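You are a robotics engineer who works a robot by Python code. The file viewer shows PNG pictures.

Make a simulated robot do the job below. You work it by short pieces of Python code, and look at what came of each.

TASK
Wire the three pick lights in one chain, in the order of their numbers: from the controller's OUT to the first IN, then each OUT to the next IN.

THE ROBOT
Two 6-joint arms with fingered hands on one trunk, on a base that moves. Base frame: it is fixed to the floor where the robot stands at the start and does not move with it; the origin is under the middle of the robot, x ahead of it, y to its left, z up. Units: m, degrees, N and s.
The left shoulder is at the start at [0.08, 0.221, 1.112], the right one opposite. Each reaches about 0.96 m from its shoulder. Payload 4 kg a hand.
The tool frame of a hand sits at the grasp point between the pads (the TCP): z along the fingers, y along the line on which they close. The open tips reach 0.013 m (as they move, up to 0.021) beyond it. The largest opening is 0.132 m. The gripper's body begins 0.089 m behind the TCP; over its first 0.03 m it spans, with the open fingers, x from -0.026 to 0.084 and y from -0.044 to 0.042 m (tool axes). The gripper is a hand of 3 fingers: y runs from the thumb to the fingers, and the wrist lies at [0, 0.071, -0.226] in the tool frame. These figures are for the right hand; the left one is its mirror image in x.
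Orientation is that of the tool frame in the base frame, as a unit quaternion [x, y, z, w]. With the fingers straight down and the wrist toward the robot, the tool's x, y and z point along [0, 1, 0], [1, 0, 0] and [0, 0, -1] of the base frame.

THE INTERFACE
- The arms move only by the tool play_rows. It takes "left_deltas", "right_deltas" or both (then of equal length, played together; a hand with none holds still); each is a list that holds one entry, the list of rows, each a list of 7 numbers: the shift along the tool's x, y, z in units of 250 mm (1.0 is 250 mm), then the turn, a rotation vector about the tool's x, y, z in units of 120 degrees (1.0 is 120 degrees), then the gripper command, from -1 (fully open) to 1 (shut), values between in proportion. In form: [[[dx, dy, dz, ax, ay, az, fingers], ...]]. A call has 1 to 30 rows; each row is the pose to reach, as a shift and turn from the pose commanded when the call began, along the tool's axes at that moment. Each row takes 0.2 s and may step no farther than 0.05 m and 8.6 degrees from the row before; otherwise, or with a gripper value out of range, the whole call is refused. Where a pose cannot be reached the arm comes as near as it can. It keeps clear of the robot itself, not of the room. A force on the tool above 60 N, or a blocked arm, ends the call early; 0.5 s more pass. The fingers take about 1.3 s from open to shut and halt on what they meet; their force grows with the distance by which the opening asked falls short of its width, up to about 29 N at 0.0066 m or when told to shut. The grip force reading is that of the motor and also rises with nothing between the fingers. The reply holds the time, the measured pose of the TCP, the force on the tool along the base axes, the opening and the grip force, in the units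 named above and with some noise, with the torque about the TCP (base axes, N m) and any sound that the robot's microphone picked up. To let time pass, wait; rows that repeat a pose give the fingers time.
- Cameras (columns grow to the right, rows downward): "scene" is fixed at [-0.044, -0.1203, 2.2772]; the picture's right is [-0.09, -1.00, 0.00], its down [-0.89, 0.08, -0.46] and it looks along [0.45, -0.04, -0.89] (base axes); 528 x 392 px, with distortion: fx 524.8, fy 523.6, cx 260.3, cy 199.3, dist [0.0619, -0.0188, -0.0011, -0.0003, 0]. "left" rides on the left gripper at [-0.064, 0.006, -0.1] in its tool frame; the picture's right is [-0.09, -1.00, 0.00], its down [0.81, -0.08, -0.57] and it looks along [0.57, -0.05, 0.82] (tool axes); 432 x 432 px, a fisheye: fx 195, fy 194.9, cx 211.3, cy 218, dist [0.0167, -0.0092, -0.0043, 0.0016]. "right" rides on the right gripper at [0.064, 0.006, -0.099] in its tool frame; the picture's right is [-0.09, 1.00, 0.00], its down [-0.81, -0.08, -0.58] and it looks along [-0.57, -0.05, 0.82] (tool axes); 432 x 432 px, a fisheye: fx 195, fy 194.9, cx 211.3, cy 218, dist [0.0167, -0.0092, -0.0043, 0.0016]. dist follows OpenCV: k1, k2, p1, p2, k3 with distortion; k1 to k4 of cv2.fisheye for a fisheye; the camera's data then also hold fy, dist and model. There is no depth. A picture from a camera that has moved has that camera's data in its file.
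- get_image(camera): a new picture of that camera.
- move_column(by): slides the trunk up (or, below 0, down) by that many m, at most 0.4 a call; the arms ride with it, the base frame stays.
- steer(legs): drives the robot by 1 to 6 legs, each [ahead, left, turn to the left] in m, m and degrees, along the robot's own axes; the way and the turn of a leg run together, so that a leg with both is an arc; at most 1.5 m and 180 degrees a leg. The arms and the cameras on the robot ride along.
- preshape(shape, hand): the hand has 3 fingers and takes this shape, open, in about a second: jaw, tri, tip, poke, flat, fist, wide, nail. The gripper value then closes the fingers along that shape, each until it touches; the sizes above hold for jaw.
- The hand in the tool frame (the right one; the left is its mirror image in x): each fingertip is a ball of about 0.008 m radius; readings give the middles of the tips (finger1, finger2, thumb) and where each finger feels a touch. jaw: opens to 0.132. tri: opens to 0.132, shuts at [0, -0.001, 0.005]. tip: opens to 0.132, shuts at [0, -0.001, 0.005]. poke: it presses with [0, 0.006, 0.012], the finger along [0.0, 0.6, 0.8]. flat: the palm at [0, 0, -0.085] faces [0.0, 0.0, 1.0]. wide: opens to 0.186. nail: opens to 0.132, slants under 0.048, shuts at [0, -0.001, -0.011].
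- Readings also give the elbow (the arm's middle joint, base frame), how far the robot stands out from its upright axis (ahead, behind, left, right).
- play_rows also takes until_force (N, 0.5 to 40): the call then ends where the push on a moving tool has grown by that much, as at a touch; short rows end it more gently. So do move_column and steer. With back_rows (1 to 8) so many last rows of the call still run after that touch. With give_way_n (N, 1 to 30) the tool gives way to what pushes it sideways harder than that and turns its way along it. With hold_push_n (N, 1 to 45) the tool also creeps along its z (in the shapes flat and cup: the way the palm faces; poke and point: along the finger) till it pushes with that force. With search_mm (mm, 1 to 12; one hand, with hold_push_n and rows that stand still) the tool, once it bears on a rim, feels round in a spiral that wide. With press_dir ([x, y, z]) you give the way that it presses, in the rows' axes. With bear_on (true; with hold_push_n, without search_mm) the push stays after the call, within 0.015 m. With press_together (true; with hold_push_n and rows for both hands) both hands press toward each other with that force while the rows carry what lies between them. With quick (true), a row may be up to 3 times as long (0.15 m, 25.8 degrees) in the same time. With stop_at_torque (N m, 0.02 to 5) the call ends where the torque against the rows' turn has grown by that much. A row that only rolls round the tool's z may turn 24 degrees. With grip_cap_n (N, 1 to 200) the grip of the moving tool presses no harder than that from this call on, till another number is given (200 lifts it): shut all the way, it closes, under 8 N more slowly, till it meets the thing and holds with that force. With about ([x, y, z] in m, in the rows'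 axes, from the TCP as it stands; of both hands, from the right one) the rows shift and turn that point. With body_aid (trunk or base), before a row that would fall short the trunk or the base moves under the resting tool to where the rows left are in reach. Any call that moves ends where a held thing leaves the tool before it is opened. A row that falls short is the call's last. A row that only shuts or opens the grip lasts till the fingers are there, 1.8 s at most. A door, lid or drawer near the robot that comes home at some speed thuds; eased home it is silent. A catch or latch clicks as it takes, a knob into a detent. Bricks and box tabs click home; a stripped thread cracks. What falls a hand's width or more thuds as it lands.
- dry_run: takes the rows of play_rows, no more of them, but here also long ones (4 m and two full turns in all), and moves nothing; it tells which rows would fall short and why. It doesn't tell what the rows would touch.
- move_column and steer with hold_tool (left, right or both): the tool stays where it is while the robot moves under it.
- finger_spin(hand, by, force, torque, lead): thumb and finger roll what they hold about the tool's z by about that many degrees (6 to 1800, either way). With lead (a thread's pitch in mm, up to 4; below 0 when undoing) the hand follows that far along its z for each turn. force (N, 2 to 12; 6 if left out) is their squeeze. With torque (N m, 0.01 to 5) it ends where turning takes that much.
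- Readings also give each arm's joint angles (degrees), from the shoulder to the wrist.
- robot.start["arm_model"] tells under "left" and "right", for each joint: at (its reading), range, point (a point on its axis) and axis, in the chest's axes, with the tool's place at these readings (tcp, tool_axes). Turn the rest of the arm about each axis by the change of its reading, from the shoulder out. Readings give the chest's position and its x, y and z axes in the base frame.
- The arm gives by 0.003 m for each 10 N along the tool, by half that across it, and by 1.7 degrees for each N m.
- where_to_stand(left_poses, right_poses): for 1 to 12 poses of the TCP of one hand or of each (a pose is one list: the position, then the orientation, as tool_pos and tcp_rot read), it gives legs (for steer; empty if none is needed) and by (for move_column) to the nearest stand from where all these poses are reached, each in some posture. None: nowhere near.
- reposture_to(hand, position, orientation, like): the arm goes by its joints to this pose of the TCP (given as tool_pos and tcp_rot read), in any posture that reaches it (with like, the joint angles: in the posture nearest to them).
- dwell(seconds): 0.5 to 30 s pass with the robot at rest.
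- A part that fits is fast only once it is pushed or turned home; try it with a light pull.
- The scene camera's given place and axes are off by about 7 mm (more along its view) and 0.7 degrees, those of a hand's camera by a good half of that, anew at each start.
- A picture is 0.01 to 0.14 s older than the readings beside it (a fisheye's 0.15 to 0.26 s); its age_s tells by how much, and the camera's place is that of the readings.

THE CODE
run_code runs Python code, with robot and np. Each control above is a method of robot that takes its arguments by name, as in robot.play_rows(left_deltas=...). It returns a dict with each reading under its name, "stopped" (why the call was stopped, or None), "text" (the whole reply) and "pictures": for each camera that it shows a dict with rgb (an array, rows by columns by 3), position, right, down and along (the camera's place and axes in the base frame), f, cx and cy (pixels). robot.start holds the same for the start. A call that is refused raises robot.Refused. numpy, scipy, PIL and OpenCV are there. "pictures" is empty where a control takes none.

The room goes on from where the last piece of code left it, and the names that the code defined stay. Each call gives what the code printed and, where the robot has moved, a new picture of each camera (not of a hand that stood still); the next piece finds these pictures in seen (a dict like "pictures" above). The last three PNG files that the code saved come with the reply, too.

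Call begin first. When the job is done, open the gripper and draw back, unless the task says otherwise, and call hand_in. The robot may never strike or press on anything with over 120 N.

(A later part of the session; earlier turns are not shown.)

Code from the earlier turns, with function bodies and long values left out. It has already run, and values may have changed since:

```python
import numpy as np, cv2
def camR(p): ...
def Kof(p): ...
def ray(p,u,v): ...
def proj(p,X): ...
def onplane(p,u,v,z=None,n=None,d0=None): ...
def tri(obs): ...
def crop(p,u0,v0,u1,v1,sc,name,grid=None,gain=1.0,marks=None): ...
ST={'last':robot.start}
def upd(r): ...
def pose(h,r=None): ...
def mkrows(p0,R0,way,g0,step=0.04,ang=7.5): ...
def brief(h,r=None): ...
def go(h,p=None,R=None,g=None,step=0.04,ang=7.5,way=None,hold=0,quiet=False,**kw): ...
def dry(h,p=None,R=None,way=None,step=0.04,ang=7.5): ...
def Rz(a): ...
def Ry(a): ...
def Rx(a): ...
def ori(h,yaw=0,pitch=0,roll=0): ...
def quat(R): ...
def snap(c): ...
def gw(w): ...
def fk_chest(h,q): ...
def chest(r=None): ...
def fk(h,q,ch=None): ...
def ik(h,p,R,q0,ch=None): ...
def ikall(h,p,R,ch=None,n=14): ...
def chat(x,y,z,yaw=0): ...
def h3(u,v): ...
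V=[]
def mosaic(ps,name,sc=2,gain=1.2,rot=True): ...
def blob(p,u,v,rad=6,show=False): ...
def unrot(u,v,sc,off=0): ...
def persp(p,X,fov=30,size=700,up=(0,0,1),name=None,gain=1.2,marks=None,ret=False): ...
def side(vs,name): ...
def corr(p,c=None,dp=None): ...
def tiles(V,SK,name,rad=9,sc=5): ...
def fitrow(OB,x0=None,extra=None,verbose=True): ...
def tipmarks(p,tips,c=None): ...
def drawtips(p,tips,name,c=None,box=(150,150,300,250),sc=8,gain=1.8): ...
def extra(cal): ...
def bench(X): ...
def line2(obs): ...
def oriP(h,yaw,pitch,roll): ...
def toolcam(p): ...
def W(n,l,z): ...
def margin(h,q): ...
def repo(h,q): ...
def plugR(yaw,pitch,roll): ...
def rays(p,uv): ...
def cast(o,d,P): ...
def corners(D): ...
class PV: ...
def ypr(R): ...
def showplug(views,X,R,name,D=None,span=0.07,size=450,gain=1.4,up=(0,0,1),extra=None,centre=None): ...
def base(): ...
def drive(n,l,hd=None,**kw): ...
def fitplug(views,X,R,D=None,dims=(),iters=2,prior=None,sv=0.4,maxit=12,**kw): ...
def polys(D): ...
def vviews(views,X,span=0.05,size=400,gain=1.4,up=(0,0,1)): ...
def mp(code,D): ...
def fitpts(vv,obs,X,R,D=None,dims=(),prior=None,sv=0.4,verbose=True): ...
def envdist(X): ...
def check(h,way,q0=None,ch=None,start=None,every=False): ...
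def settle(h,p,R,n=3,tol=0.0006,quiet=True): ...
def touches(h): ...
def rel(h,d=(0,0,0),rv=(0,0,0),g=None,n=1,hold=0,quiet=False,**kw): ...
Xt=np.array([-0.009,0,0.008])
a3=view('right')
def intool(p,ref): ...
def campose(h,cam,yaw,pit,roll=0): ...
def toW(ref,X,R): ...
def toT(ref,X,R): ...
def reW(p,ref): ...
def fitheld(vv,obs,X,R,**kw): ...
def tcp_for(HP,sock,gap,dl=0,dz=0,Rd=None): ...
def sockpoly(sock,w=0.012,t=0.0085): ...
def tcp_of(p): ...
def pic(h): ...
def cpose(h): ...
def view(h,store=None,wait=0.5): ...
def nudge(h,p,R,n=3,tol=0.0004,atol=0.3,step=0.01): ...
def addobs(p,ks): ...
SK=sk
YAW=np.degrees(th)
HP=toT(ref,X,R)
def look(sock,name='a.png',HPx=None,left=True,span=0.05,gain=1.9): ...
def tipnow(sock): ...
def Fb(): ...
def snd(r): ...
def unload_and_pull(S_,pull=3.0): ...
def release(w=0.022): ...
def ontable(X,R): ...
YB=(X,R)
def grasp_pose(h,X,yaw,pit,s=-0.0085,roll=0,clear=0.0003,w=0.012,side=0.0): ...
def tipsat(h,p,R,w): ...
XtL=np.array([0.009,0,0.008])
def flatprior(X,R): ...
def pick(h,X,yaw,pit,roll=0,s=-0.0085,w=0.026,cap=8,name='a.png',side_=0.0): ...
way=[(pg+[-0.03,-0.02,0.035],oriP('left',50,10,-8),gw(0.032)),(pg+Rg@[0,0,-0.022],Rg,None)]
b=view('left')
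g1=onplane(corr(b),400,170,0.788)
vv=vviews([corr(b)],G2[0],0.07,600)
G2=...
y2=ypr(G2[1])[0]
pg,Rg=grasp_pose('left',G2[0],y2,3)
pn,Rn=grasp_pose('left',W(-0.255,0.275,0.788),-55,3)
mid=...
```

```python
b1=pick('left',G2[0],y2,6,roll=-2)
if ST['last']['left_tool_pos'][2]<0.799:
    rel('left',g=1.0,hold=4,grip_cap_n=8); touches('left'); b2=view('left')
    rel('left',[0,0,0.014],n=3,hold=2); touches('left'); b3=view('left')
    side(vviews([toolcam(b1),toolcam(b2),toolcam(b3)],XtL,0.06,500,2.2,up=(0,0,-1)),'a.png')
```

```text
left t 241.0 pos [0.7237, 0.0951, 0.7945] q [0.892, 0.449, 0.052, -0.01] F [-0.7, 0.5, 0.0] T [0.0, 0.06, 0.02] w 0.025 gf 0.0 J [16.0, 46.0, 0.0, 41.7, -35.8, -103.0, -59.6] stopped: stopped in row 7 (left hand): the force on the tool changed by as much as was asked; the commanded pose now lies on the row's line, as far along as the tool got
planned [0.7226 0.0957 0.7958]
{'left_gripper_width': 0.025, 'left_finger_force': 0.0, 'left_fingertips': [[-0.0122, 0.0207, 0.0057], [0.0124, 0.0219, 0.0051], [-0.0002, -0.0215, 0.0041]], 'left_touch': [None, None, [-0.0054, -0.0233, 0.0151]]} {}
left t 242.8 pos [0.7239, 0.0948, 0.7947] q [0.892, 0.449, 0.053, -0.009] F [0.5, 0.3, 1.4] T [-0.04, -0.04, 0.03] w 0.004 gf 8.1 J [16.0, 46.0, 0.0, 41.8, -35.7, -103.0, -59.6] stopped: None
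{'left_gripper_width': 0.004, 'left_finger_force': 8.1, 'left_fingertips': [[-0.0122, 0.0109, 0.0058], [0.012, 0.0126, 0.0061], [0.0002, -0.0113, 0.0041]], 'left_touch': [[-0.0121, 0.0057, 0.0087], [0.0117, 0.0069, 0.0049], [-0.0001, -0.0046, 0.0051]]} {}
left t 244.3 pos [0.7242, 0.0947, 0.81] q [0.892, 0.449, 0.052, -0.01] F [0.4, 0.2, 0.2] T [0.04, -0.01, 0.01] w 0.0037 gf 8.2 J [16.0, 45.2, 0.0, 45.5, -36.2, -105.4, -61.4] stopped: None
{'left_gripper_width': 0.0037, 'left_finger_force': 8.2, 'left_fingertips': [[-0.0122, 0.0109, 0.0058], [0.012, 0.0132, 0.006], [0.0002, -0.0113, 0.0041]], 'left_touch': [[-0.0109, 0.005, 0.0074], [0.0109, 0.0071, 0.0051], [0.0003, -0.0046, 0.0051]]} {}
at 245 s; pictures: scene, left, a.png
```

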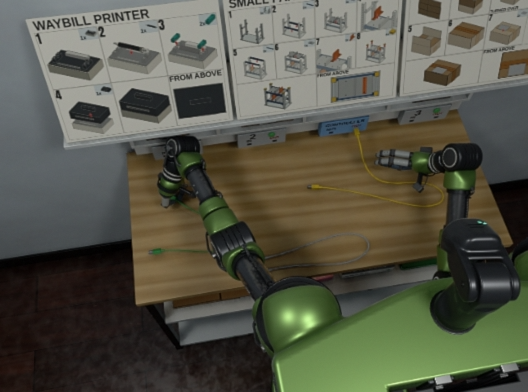

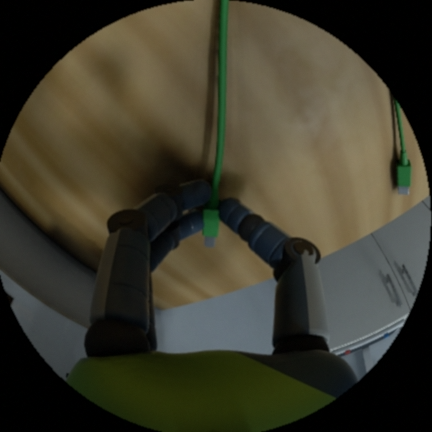

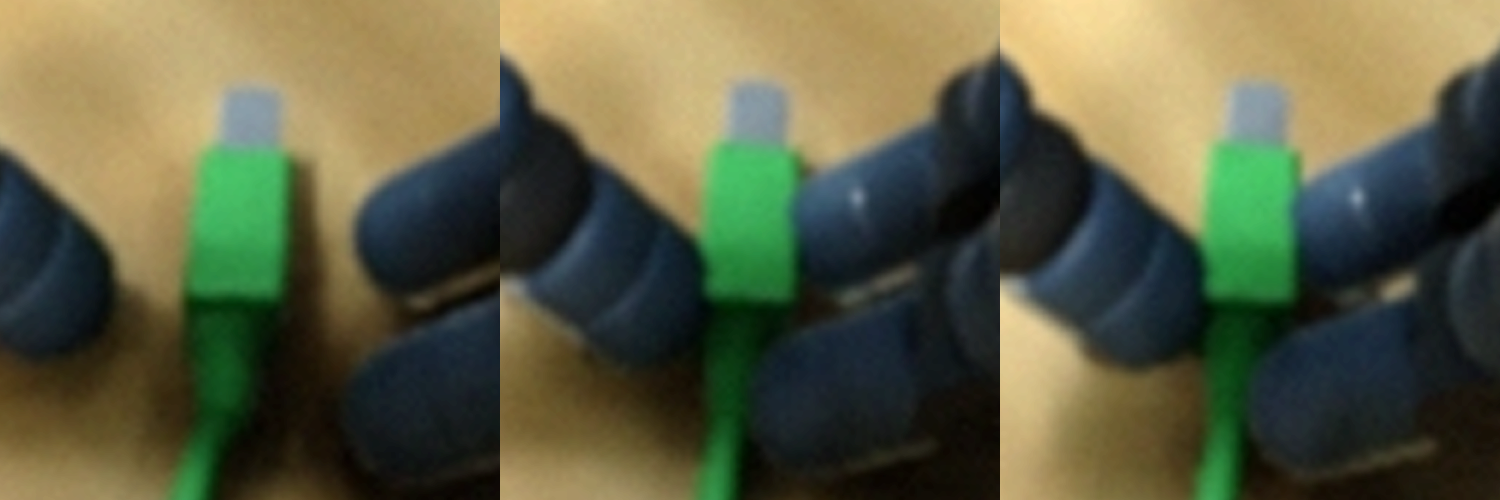

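```python
pn,Rn=grasp_pose('left',W(-0.255,0.275,0.788),-55,6,roll=-2)
mid=[(W(-0.125,0.52,0.812),oriP('left',25,6,0),None),(W(-0.16,0.38,0.812),oriP('left',-25,6,0),None),(pn+[0,0,0.013],Rn,None)]
check('left',mid); go('left',way=mid,step=0.025,ang=6)
rel('left',[0,0,-0.016],n=8,until_force=1.8); touches('left')
rel('left',g=gw(0.03),hold=2,quiet=True); rel('left',[0,0,0.015],n=2); b=view('left')
way=[(pn+[0,0,0.04],oriP('left',-50,15,0),None),(W(-0.2,0.42,0.90),oriP('left',-20,45,0),None),(W(-0.2,0.55,0.94),oriP('left',-20,50,0),None)]
check('left',way); go('left',way=way); b2=view('left')
Sx=snap('scene'); crop(Sx,110,130,330,320,5,'a.png',20,1.3)
```

```text
rows 16 end q [ -13.    0.  113.  -21.  -81. -138.] margin 10.568 @0; ikerr -0.000 @1; jump -6.961 @1; wrist 0.086 face@0; elbow 0.214 table@7; fore 0.137 ledge@0; tcp 0.028 table@15; cam 0.107 table@15;
left t 249.6 pos [0.5998, -0.2302, 0.8099] q [0.887, -0.459, 0.038, 0.04] F [-0.1, 0.6, 0.7] T [0.02, -0.02, -0.01] w 0.0037 gf 8.2 J [-13.4, 0.2, 0.0, 113.5, -21.2, -81.3, -138.0] stopped: None
left t 251.9 pos [0.5979, -0.2296, 0.7957] q [0.886, -0.461, 0.038, 0.041] F [0.0, 0.4, 0.2] T [0.03, -0.03, 0.0] w 0.0037 gf 8.5 J [-13.3, -0.6, 0.0, 112.0, -21.2, -79.2, -137.4] stopped: stopped in row 8 (left hand): the force on the tool changed by as much as was asked; the commanded pose now lies on the row's line, as far along as the tool got
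{'left_gripper_width': 0.0037, 'left_finger_force': 8.5, 'left_fingertips': [[-0.0117, 0.0099, 0.0061], [0.012, 0.0132, 0.006], [0.0002, -0.0113, 0.0041]], 'left_touch': [[-0.0106, 0.0043, 0.0067], [0.0113, 0.0069, 0.0046], [-0.0003, -0.004, 0.0046]]} {}
left t 254.9 pos [0.5991, -0.2297, 0.8112] q [0.886, -0.461, 0.038, 0.041] F [-0.3, -0.2, -0.4] T [-0.02, -0.02, -0.01] w 0.0302 gf 0.1 J [-13.2, 0.0, 0.0, 113.9, -21.0, -81.4, -138.4] stopped: None
rows 12 end q [  34.    2.  119.   12.  -62. -130.] margin 23.006 @5; ikerr -0.000 @1; jump -6.181 @8; wrist 0.241 ledge@0; elbow 0.271 table@11; fore 0.217 table@0; tcp 0.042 table@0; cam 0.114 table@0;
left t 258.4 pos [0.6323, 0.0436, 0.9395] q [0.892, -0.159, 0.417, 0.072] F [-1.0, -0.2, -1.4] T [0.02, 0.01, -0.03] w 0.03 gf 0.1 J [34.4, 1.8, 0.0, 120.1, 12.4, -62.2, -130.7] stopped: None
at 259 s; pictures: scene, left, a.png
```

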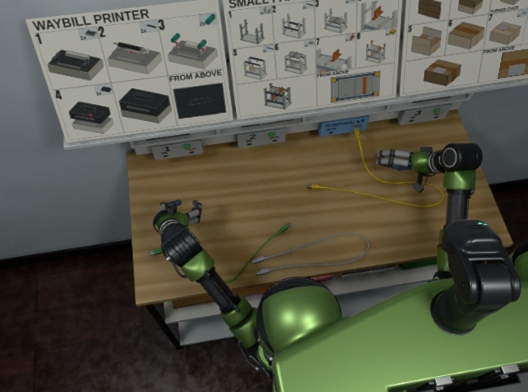

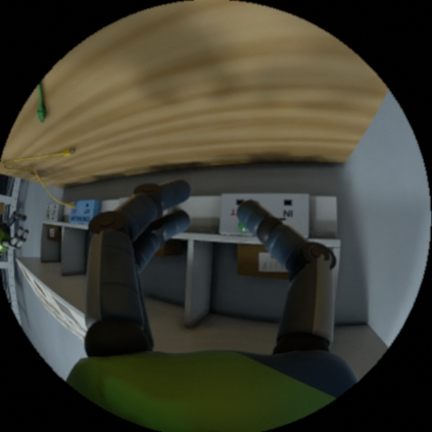

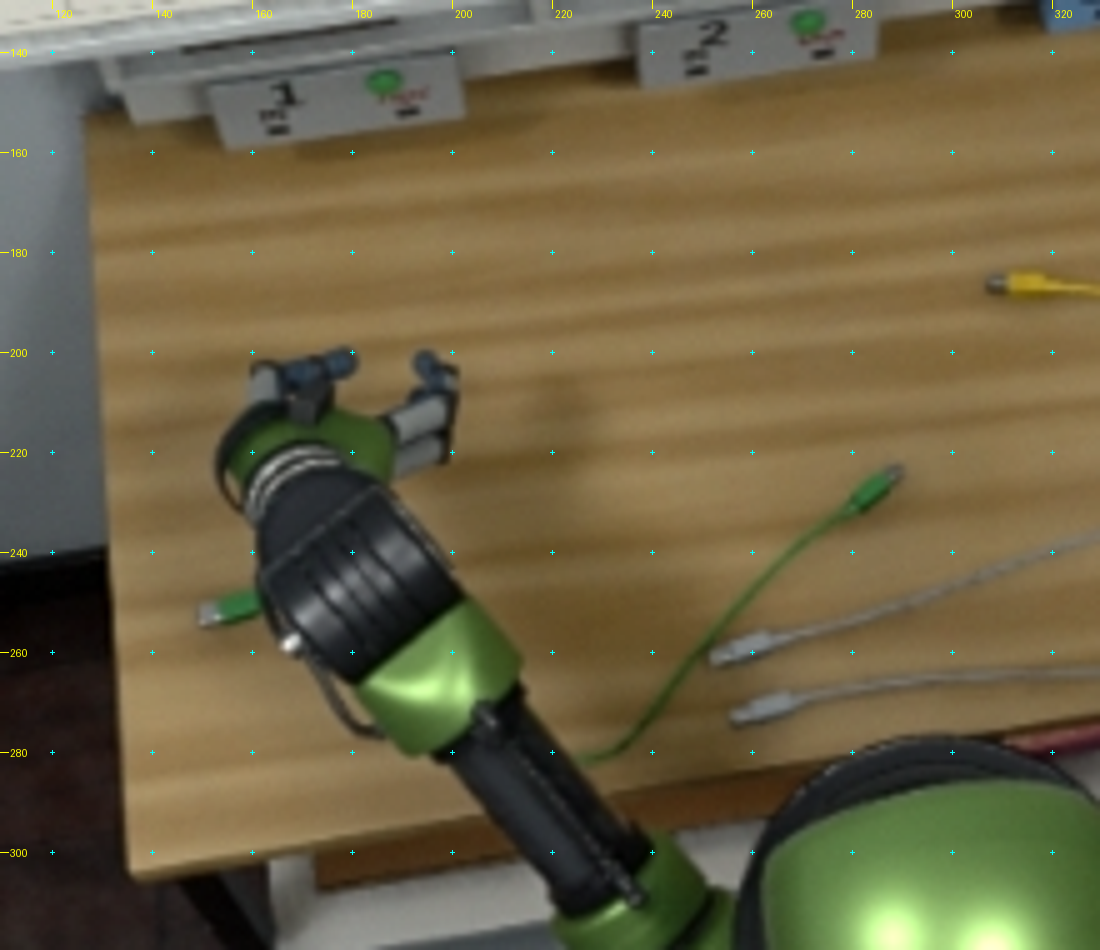

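```python
pg,Rg=grasp_pose('right',YB[0],83.3,12)
way=[(W(-0.19,0.10,0.90),oriP('right',50,25,35),gw(0.028)),(pg+[-0.02,0,0.03],Rg,None),(pg+[0,0,0.02],Rg,None)]
check('right',way+[(pg,Rg,None)])
go('right',way=way); go('right',*way[-1][:2]); a=view('right')
showplug([corr(a)],*YB,'a.png',span=0.07,size=600,gain=1.8,extra=[tipsat('right',pg,Rg,0.028)])
```

```text
rows 16 end q [ -22.   21.   83.  -15.  -65. -140.] margin 10.620 @0; ikerr -0.000 @13; jump -5.348 @0; wrist 0.106 ledge@7; elbow 0.214 table@6; fore 0.209 table@15; tcp 0.016 table@15; cam 0.086 table@15;
right t 263.2 pos [0.7411, -0.3622, 0.8171] q [-0.659, 0.744, 0.07, 0.078] F [0.4, 0.2, 0.1] T [0.0, 0.03, -0.01] w 0.0271 gf 0.0 J [-21.8, 21.1, 0.0, 86.1, -14.6, -68.1, -140.4] stopped: None
right t 263.8 pos [0.7424, -0.3606, 0.8162] q [-0.663, 0.741, 0.069, 0.077] F [-0.1, -0.3, 0.8] T [-0.03, 0.02, 0.01] w 0.0271 gf 0.0 J [-21.9, 21.3, 0.0, 85.8, -14.3, -68.0, -140.8] stopped: None
at 264 s; pictures: scene, right, a.png
```

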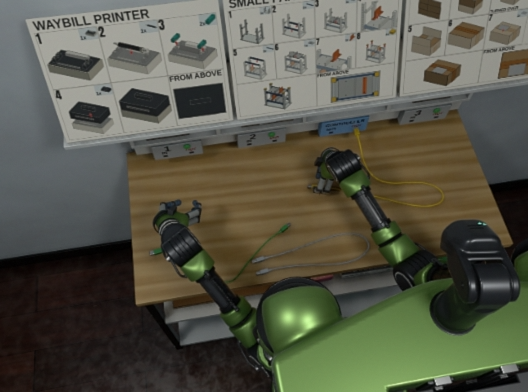

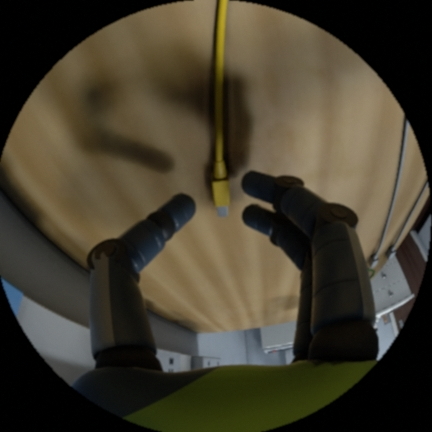

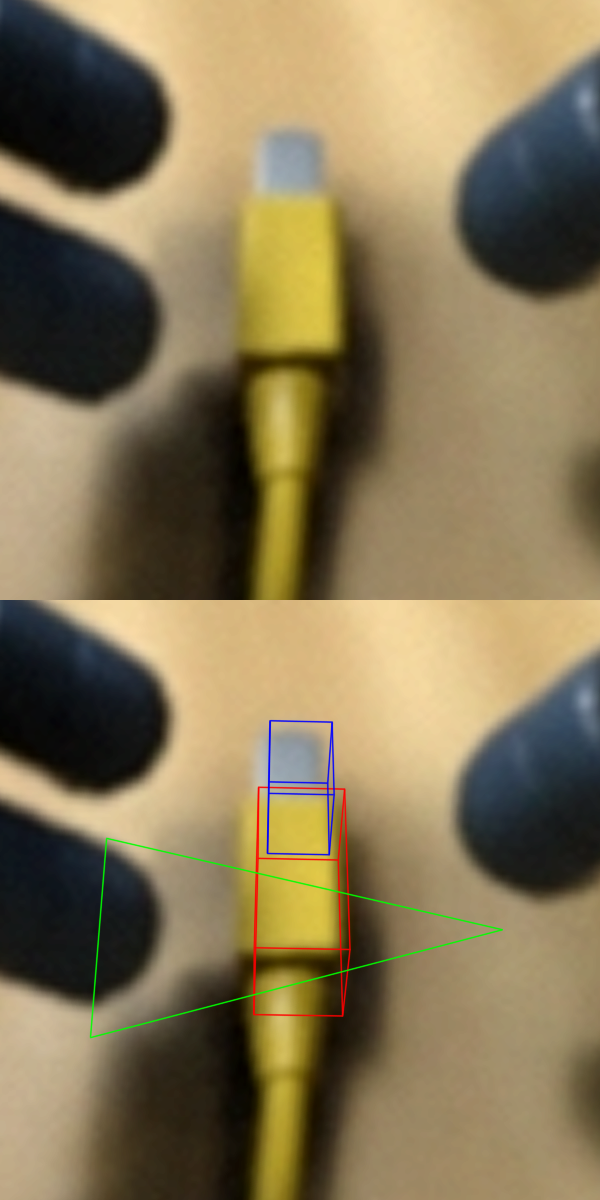

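```python
YB=(YB[0]+[-0.0006,-0.0004,0],YB[1])
b1=pick('right',YB[0],83.3,12,roll=3,w=0.024)
first=V[-2]
side(vviews([toolcam(first),toolcam(b1)],Xt,0.06,500,2.0,up=(0,0,-1)),'a.png')
```

```text
right t 268.2 pos [0.7403, -0.3603, 0.7973] q [-0.66, 0.743, 0.091, 0.06] F [0.6, 0.3, -0.1] T [-0.02, -0.01, 0.03] w 0.0238 gf 0.0 J [-21.2, 22.2, 0.0, 81.7, -12.2, -67.2, -140.8] stopped: stopped in row 7 (right hand): the force on the tool changed by as much as was asked; the commanded pose now lies on the row's line, as far along as the tool got
planned [ 0.7406 -0.3609  0.7967]
{'right_gripper_width': 0.0238, 'right_finger_force': 0.0, 'right_fingertips': [[0.0118, 0.0201, 0.0046], [-0.0118, 0.0198, 0.0044], [-0.0001, -0.0211, 0.0041]], 'right_touch': [None, None, [0.0047, -0.0225, 0.0161]]} {}
at 269 s; pictures: scene, right, a.png
```

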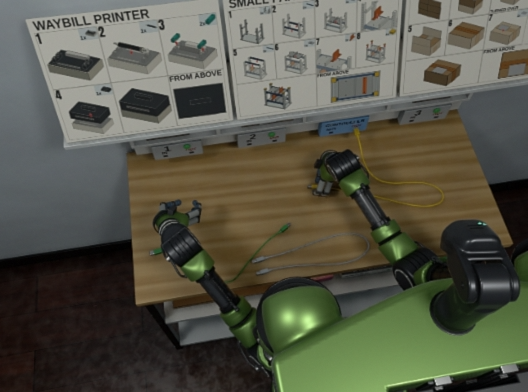

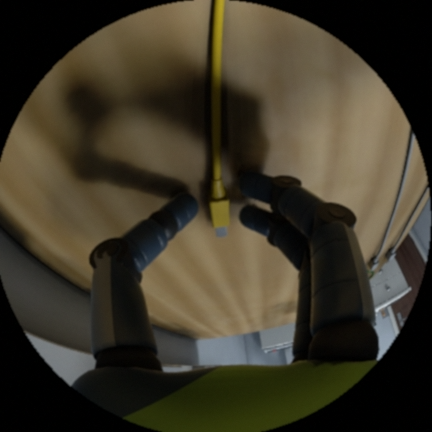

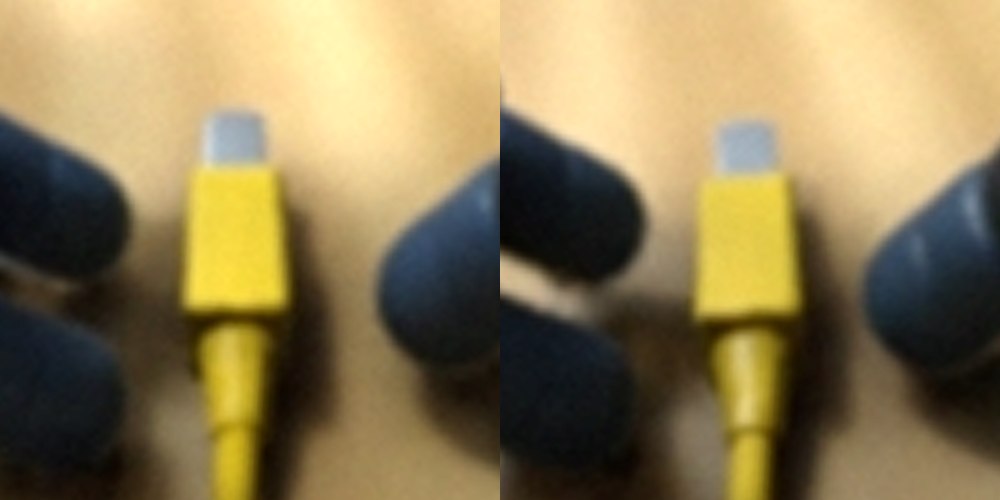

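```python
a_=Rz(83.3)@[1,0,0]
rel('right',np.array([0,0,0.002])-0.0006*a_,-3*a_,hold=1,quiet=True)
rel('right',[0,0,-0.006],n=6,until_force=2.2); touches('right'); b1=view('right')
rel('right',g=1.0,hold=4,grip_cap_n=8); touches('right'); b2=view('right')
side(vviews([toolcam(first),toolcam(b1),toolcam(b2)],Xt,0.06,500,2.0,up=(0,0,-1)),'a.png')
```

```text
right t 270.8 pos [0.7409, -0.3598, 0.797] q [-0.663, 0.741, 0.074, 0.076] F [-0.8, 0.0, 0.8] T [-0.03, 0.04, 0.01] w 0.024 gf 0.0 J [-21.9, 20.8, 0.0, 83.4, -14.2, -65.6, -140.0] stopped: stopped in row 5 (right hand): the force on the tool changed by as much as was asked; the commanded pose now lies on the row's line, as far along as the tool got
{'right_gripper_width': 0.024, 'right_finger_force': 0.0, 'right_fingertips': [[0.0118, 0.0201, 0.0046], [-0.0118, 0.0198, 0.0044], [-0.0001, -0.0211, 0.0041]], 'right_touch': [[0.0158, 0.0193, 0.0152], None, None]} {}
right t 273.3 pos [0.7407, -0.36, 0.7972] q [-0.663, 0.741, 0.074, 0.076] F [-0.6, 0.6, 0.4] T [-0.03, 0.02, 0.01] w 0.0064 gf 8.0 J [-21.9, 20.8, 0.0, 83.5, -14.2, -65.5, -140.0] stopped: None
{'right_gripper_width': 0.0064, 'right_finger_force': 8.0, 'right_fingertips': [[0.0121, 0.0113, 0.0053], [-0.0118, 0.0123, 0.0051], [-0.0001, -0.0115, 0.0044]], 'right_touch': [[0.0113, 0.0048, 0.0067], [-0.0106, 0.006, 0.0053], [0.0001, -0.005, 0.0045]]} {}
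at 274 s; pictures: scene, right, a.png
```

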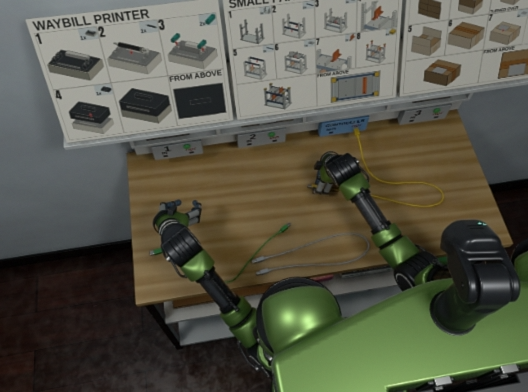

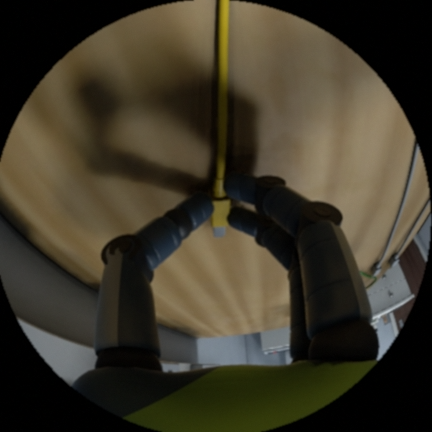

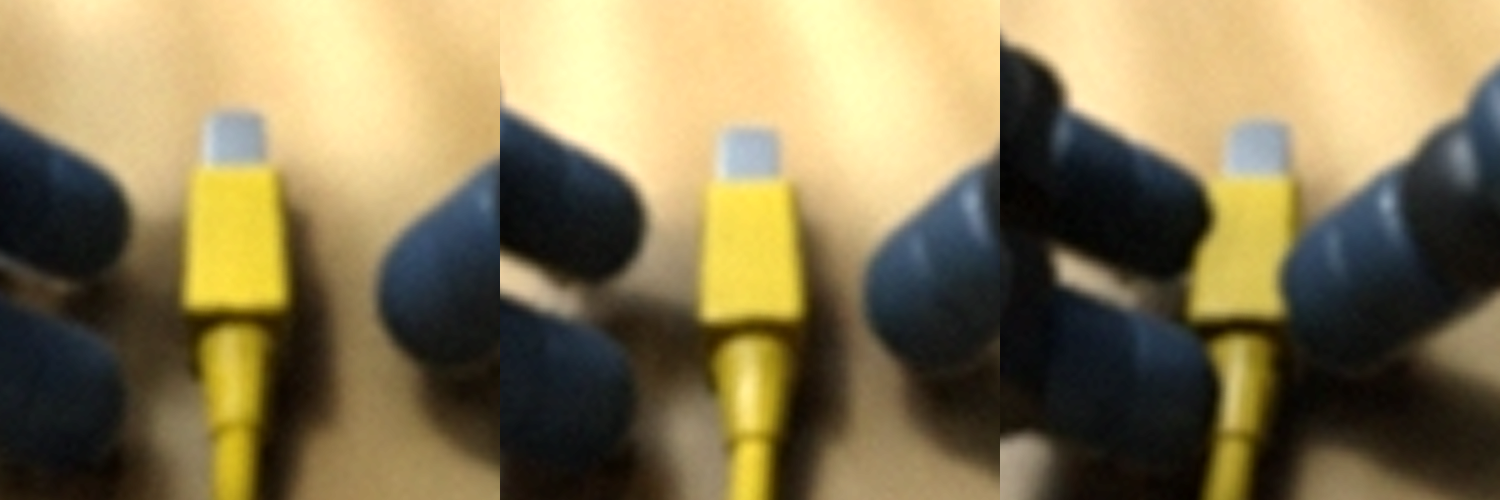

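```python
rel('right',g=gw(0.022),hold=2,quiet=True)
rel('right',np.array([0,0,0.003])-0.0022*a_,hold=2,quiet=True)
rel('right',[0,0,-0.007],n=7,until_force=2.5); touches('right'); b1=view('right')
side(vviews([toolcam(first),toolcam(b1)],Xt,0.06,500,2.0,up=(0,0,-1)),'a.png')
```

```text
right t 277.9 pos [0.7385, -0.3632, 0.7968] q [-0.663, 0.741, 0.074, 0.076] F [-0.2, -0.2, 1.8] T [0.01, 0.04, -0.07] w 0.0221 gf 0.1 J [-21.7, 20.6, 0.0, 83.7, -14.0, -65.6, -140.2] stopped: stopped in row 7 (right hand): the force on the tool changed by as much as was asked; the commanded pose now lies on the row's line, as far along as the tool got
{'right_gripper_width': 0.0221, 'right_finger_force': 0.1, 'right_fingertips': [[0.0117, 0.0197, 0.0048], [-0.0121, 0.0184, 0.0049], [0.0001, -0.0204, 0.0041]], 'right_touch': [[0.0163, 0.0181, 0.0143], None, None]} {}
at 278 s; pictures: scene, right, a.png
```

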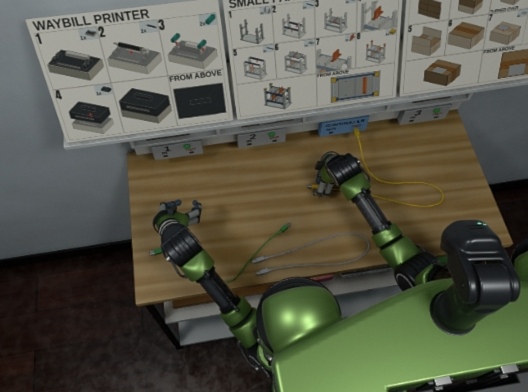

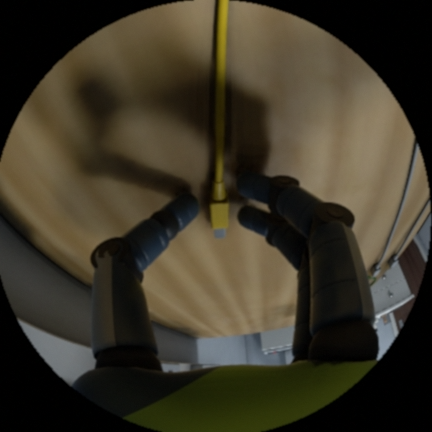

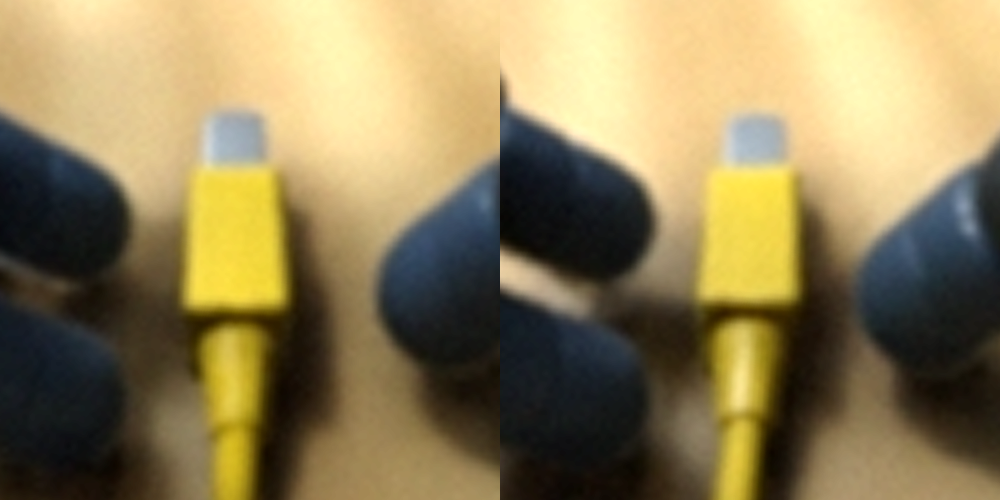

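```python
rel('right',g=1.0,hold=4,grip_cap_n=8,quiet=True); touches('right')
rel('right',[0,0,0.024],n=4,quiet=True); a1=view('right')
rel('right',hold=4,grip_cap_n=18,quiet=True); a2=view('right'); touches('right')
RI=oriP('right',YAW,12,86)
way=[(W(-0.13,0.14,0.86),oriP('right',45,15,50),None),(W(-0.11,0.13,0.90),RI,None)]
check('right',way)
side(vviews([toolcam(a3),toolcam(a1),toolcam(a2)],Xt,0.06,500,2.0,up=(0,0,-1)),'a.png')
```

```text
{'right_gripper_width': 0.0036, 'right_finger_force': 8.0, 'right_fingertips': [[0.0107, 0.0101, 0.0059], [-0.0119, 0.011, 0.0071], [0.0, -0.0108, 0.0043]], 'right_touch': [[0.0139, 0.007, 0.0083], [-0.0104, 0.0056, 0.005], [-0.0006, -0.0049, 0.0051]]} {}
{'right_gripper_width': 0.0041, 'right_finger_force': 12.5, 'right_fingertips': [[0.0107, 0.0101, 0.0059], [-0.0121, 0.013, 0.0065], [-0.0004, -0.0099, 0.0036]], 'right_touch': [[0.0112, 0.005, 0.0069], [-0.0113, 0.0068, 0.0066], [0.0, -0.0039, 0.006]]} {}
rows 16 end q [  0.  23.  75.  45. -86. -76.] margin 19.570 @8; ikerr -0.000 @11; jump -4.780 @9; wrist 0.075 ledge@5; elbow 0.212 table@15; fore 0.143 ledge@8; tcp 0.044 table@0; cam 0.099 table@12;
at 283 s; pictures: scene, right, a.png
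```

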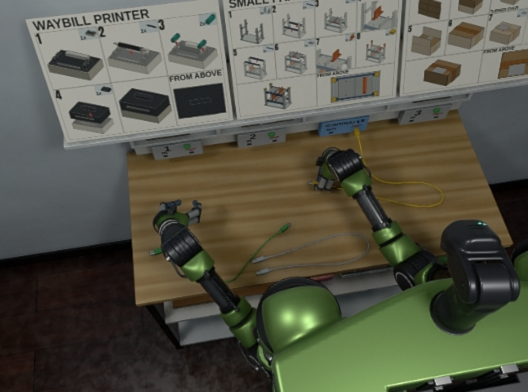

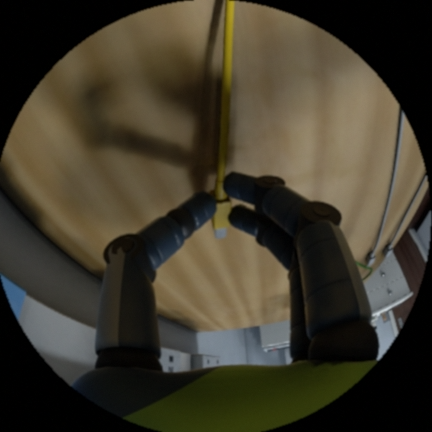

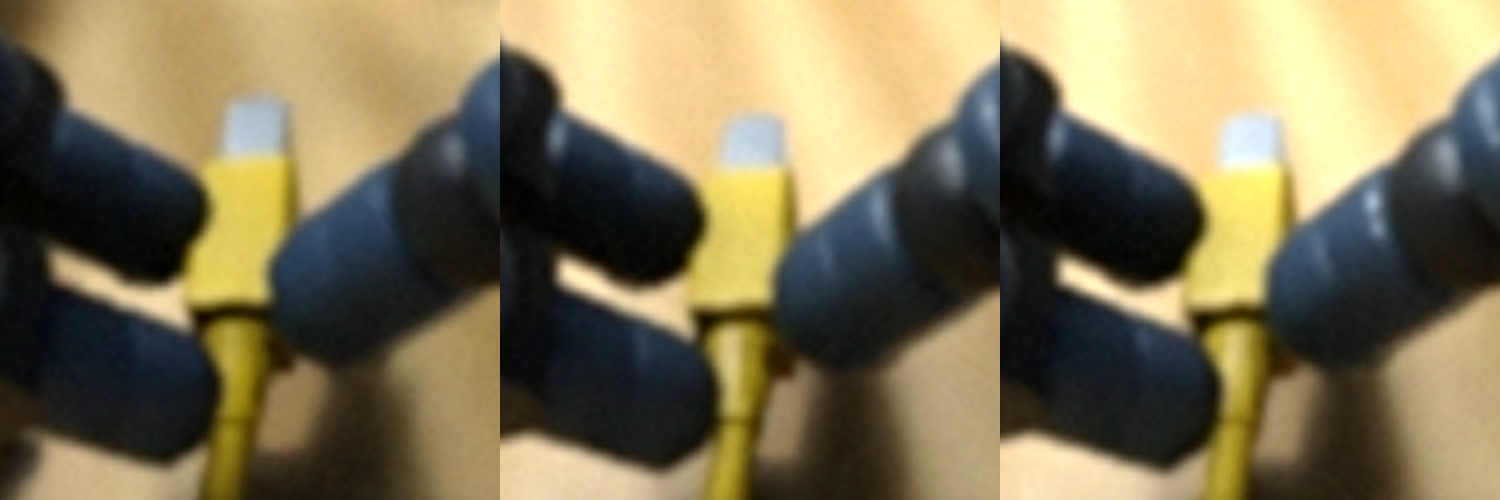

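```python
rel('right',[0,0,-0.018],n=3,quiet=True); rel('right',[0,0,-0.008],n=8,until_force=1.8,quiet=True)
rel('right',g=gw(0.024),hold=2,quiet=True)
lf=Rz(83.3)@[0,1,0]
rel('right',np.array([0,0,0.003]),2.3*lf,hold=2,quiet=True)
rel('right',[0,0,-0.008],n=8,until_force=3.0); touches('right'); b1=view('right'); print(np.degrees(np.arcsin(pose('right')[1][:,2]@a_)))
side(vviews([toolcam(first),toolcam(b1)],Xt,0.06,500,2.0,up=(0,0,-1)),'a.png')
```

```text
right t 290.9 pos [0.7396, -0.3618, 0.7977] q [-0.663, 0.743, 0.062, 0.061] F [0.6, 1.3, 1.9] T [0.01, 0.05, 0.04] w 0.0245 gf 0.0 J [-22.5, 21.4, 0.0, 82.8, -16.0, -66.7, -140.2] stopped: stopped in row 8 (right hand): the force on the tool changed by as much as was asked; the commanded pose now lies on the row's line, as far along as the tool got
{'right_gripper_width': 0.0245, 'right_finger_force': 0.0, 'right_fingertips': [[0.011, 0.0204, 0.0044], [-0.0116, 0.0202, 0.0043], [0.0, -0.0207, 0.0038]], 'right_touch': [[0.0158, 0.0189, 0.0141], None, None]} {}
9.87735843401946
at 291 s; pictures: scene, right, a.png
```

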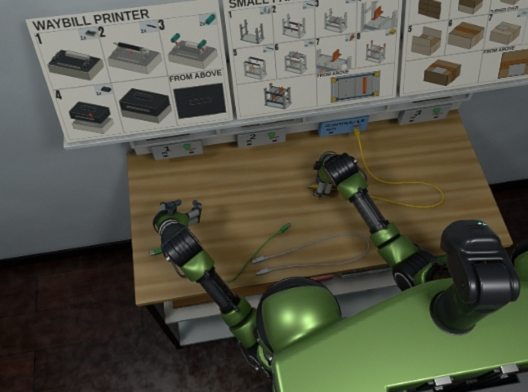

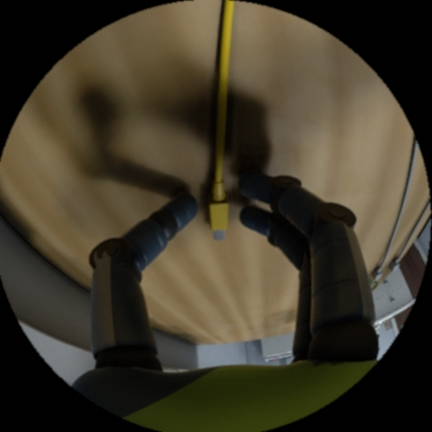

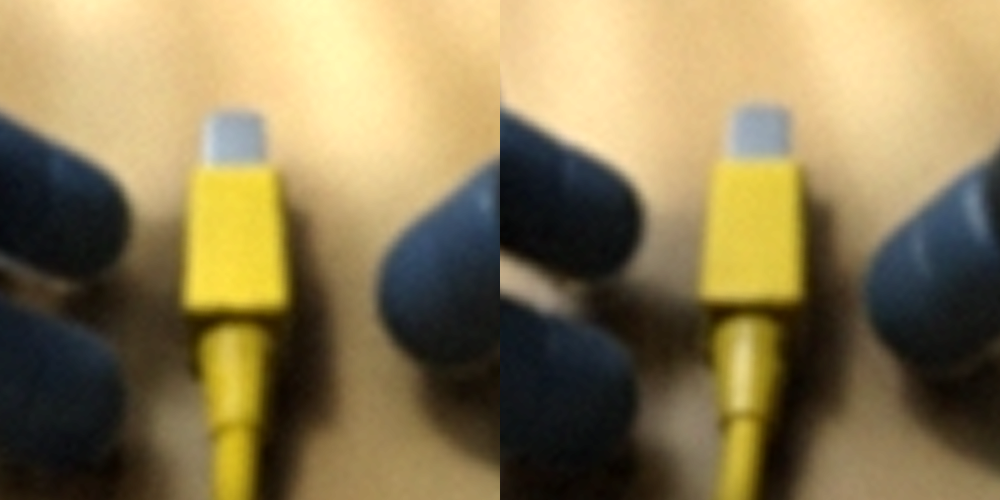

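```python
rel('right',np.array([0,0,0.003])+0.0008*a_,hold=2,quiet=True)
rel('right',[0,0,-0.008],n=8,until_force=3.5); b1=view('right')
rel('right',g=1.0,hold=4,grip_cap_n=8); touches('right')
rel('right',[0,0,0.020],n=4,quiet=True); a1=view('right')
rel('right',hold=4,grip_cap_n=18,quiet=True); a2=view('right'); touches('right')
side(vviews([toolcam(first),toolcam(b1),toolcam(a3),toolcam(a2)],Xt,0.06,400,2.0,up=(0,0,-1)),'a.png')
```

```text
right t 294.1 pos [0.7396, -0.3617, 0.7966] q [-0.663, 0.743, 0.062, 0.061] F [1.4, -0.2, 0.7] T [0.01, 0.01, -0.03] w 0.0246 gf 0.0 J [-22.5, 21.4, 0.0, 82.6, -16.0, -66.7, -140.2] stopped: stopped in row 7 (right hand): the force on the tool changed by as much as was asked; the commanded pose now lies on the row's line, as far along as the tool got
right t 296.5 pos [0.7394, -0.3616, 0.7966] q [-0.663, 0.743, 0.062, 0.062] F [-0.2, -0.7, -0.2] T [-0.01, 0.01, -0.02] w 0.0061 gf 7.7 J [-22.5, 21.5, 0.0, 82.6, -16.1, -66.6, -140.1] stopped: None
{'right_gripper_width': 0.0061, 'right_finger_force': 7.7, 'right_fingertips': [[0.0124, 0.0113, 0.0049], [-0.012, 0.0113, 0.0047], [-0.0004, -0.0107, 0.005]], 'right_touch': [[0.0119, 0.0045, 0.0067], [-0.0112, 0.0059, 0.005], [-0.0006, -0.0053, 0.004]]} {}
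{'right_gripper_width': 0.0064, 'right_finger_force': 18.1, 'right_fingertips': [[0.0124, 0.0113, 0.0049], [-0.0122, 0.0116, 0.0059], [0.0003, -0.0113, 0.0036]], 'right_touch': [[0.0118, 0.0053, 0.0067], [-0.0118, 0.0067, 0.0049], [-0.0003, -0.0035, 0.0036]]} {}
at 300 s; pictures: scene, right, a.png
```

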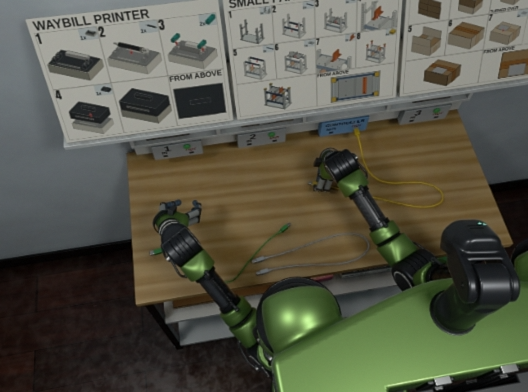

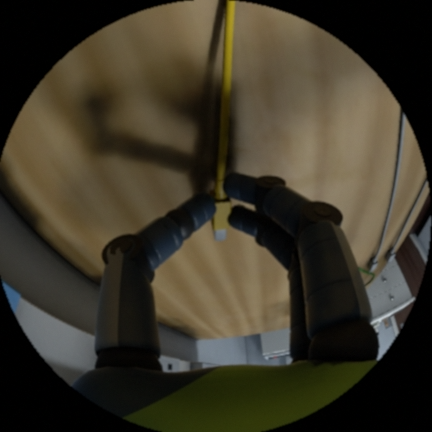

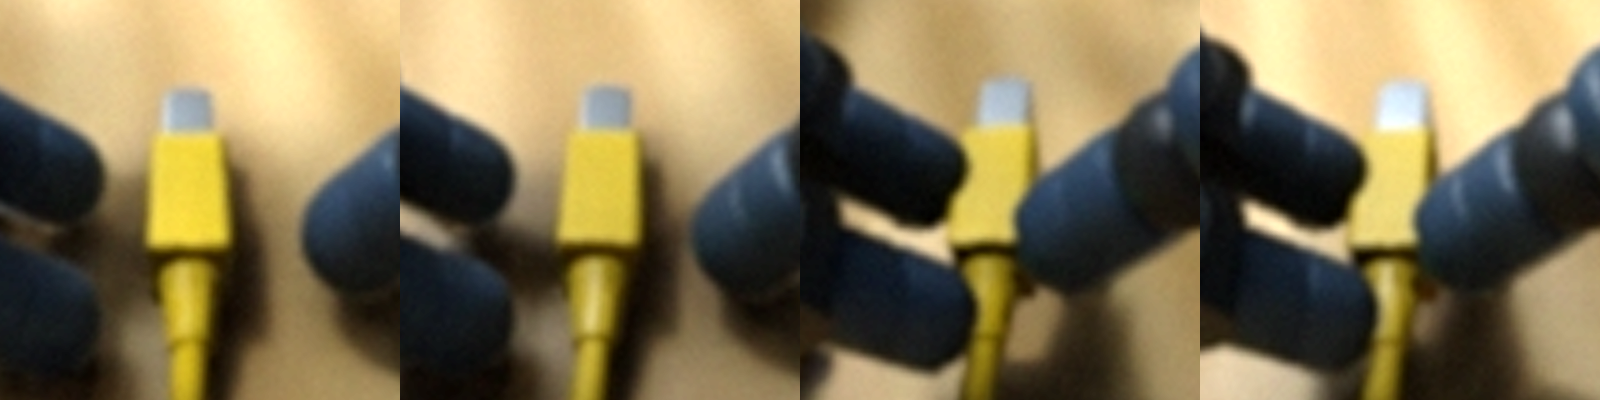

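```python
HP1=HP
RI=tcp_for(HP,SK['1in'],0.08)[1]
way=[(W(-0.13,0.15,0.86),oriP('right',45,15,50),None),(W(-0.11,0.15,0.895),RI,None)]
check('right',way); go('right',way=way,step=0.025,ang=5)
check('left',[(W(-0.2,0.40,0.95),oriP('left',-50,50,0),None)]); go('left',W(-0.2,0.40,0.95),oriP('left',-50,50,0))
r=upd(robot.move_column(by=-0.05,hold_tool='both')); print(r['chest position'],r['stopped']); brief('right')
r=upd(robot.steer(legs=[[0,0.24,0]],until_force=4)); print(r['stopped'],bench(base()[0]),base()[1]); brief('right'); touches('right')
```

```text
rows 17 end q [ -0.  25.  64.  56. -80. -88.] margin 20.016 @8; ikerr -0.000 @0; jump -5.514 @9; wrist 0.075 ledge@5; elbow 0.215 table@16; fore 0.143 ledge@8; tcp 0.041 table@0; cam 0.075 table@16;
right t 308.6 pos [0.7592, -0.3496, 0.8947] q [0.001, 0.669, 0.743, 0.042] F [-0.8, -0.8, 0.0] T [0.02, 0.0, -0.02] w 0.0064 gf 18.0 J [-0.2, 24.2, 0.0, 65.3, 55.8, -79.9, -87.9] stopped: None
rows 4 end q [  24.    3.  121.   29.  -70. -146.] margin 25.590 @2; ikerr -0.000 @1; jump -4.852 @0; wrist 0.246 ledge@3; elbow 0.265 table@3; fore 0.247 table@0; tcp 0.160 table@0; cam 0.153 table@0;
left t 310.0 pos [0.6466, -0.1056, 0.9534] q [0.822, -0.382, 0.382, 0.18] F [-0.2, -0.1, 0.2] T [0.01, 0.0, -0.01] w 0.03 gf 0.0 J [24.1, 2.5, 0.0, 121.9, 29.4, -70.9, -146.0] stopped: None
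[0.1145, -0.4259, 1.2593] None
right t 311.5 pos [0.7593, -0.3497, 0.8951] q [0.001, 0.668, 0.743, 0.042] F [0.2, -1.4, -0.2] T [-0.01, -0.03, 0.02] w 0.0064 gf 17.8 J [-0.2, 23.7, 0.0, 74.3, 54.9, -84.8, -80.7] stopped: None
None [-0.7642  0.3672  0.    ] 6.0
right t 316.7 pos [0.7353, -0.1142, 0.8944] q [-0.001, 0.668, 0.743, 0.041] F [0.4, 0.1, 1.1] T [0.01, 0.01, 0.01] w 0.0064 gf 17.9 J [-0.2, 23.8, 0.0, 74.2, 54.9, -84.8, -80.8] stopped: None
{'right_gripper_width': 0.0064, 'right_finger_force': 17.9, 'right_fingertips': [[0.0126, 0.0102, 0.005], [-0.0122, 0.0116, 0.0059], [0.0003, -0.0113, 0.0036]], 'right_touch': [[0.0112, 0.0053, 0.0068], [-0.0109, 0.0077, 0.0054], [0.0004, -0.004, 0.0037]]} {}
at 317 s; pictures: scene, right, left
```

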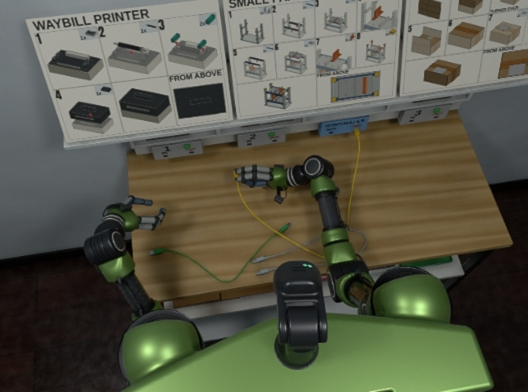

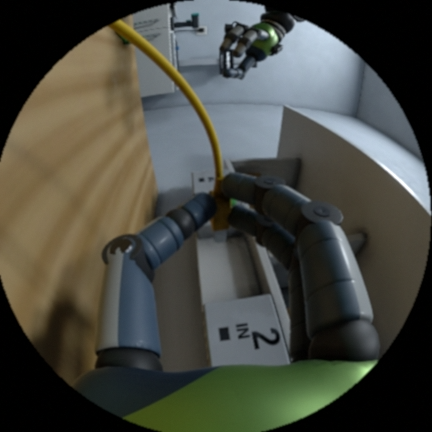

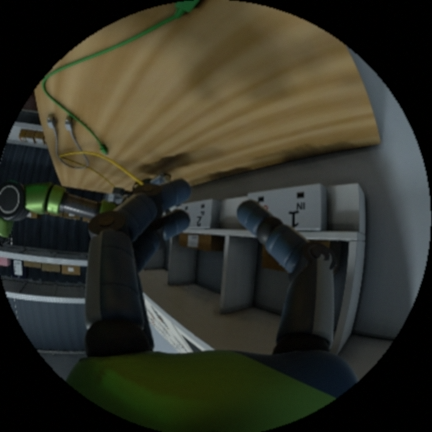

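```python
Sx=snap('scene'); crop(Sx,140,120,420,300,5,'a.png',20,1.3)
b=pic('left'); persp(corr(b),W(-0.25,0.28,0.80),50,800,name='b.png',gain=1.8);
```

```text
at 317 s; pictures: a.png, b.png
```

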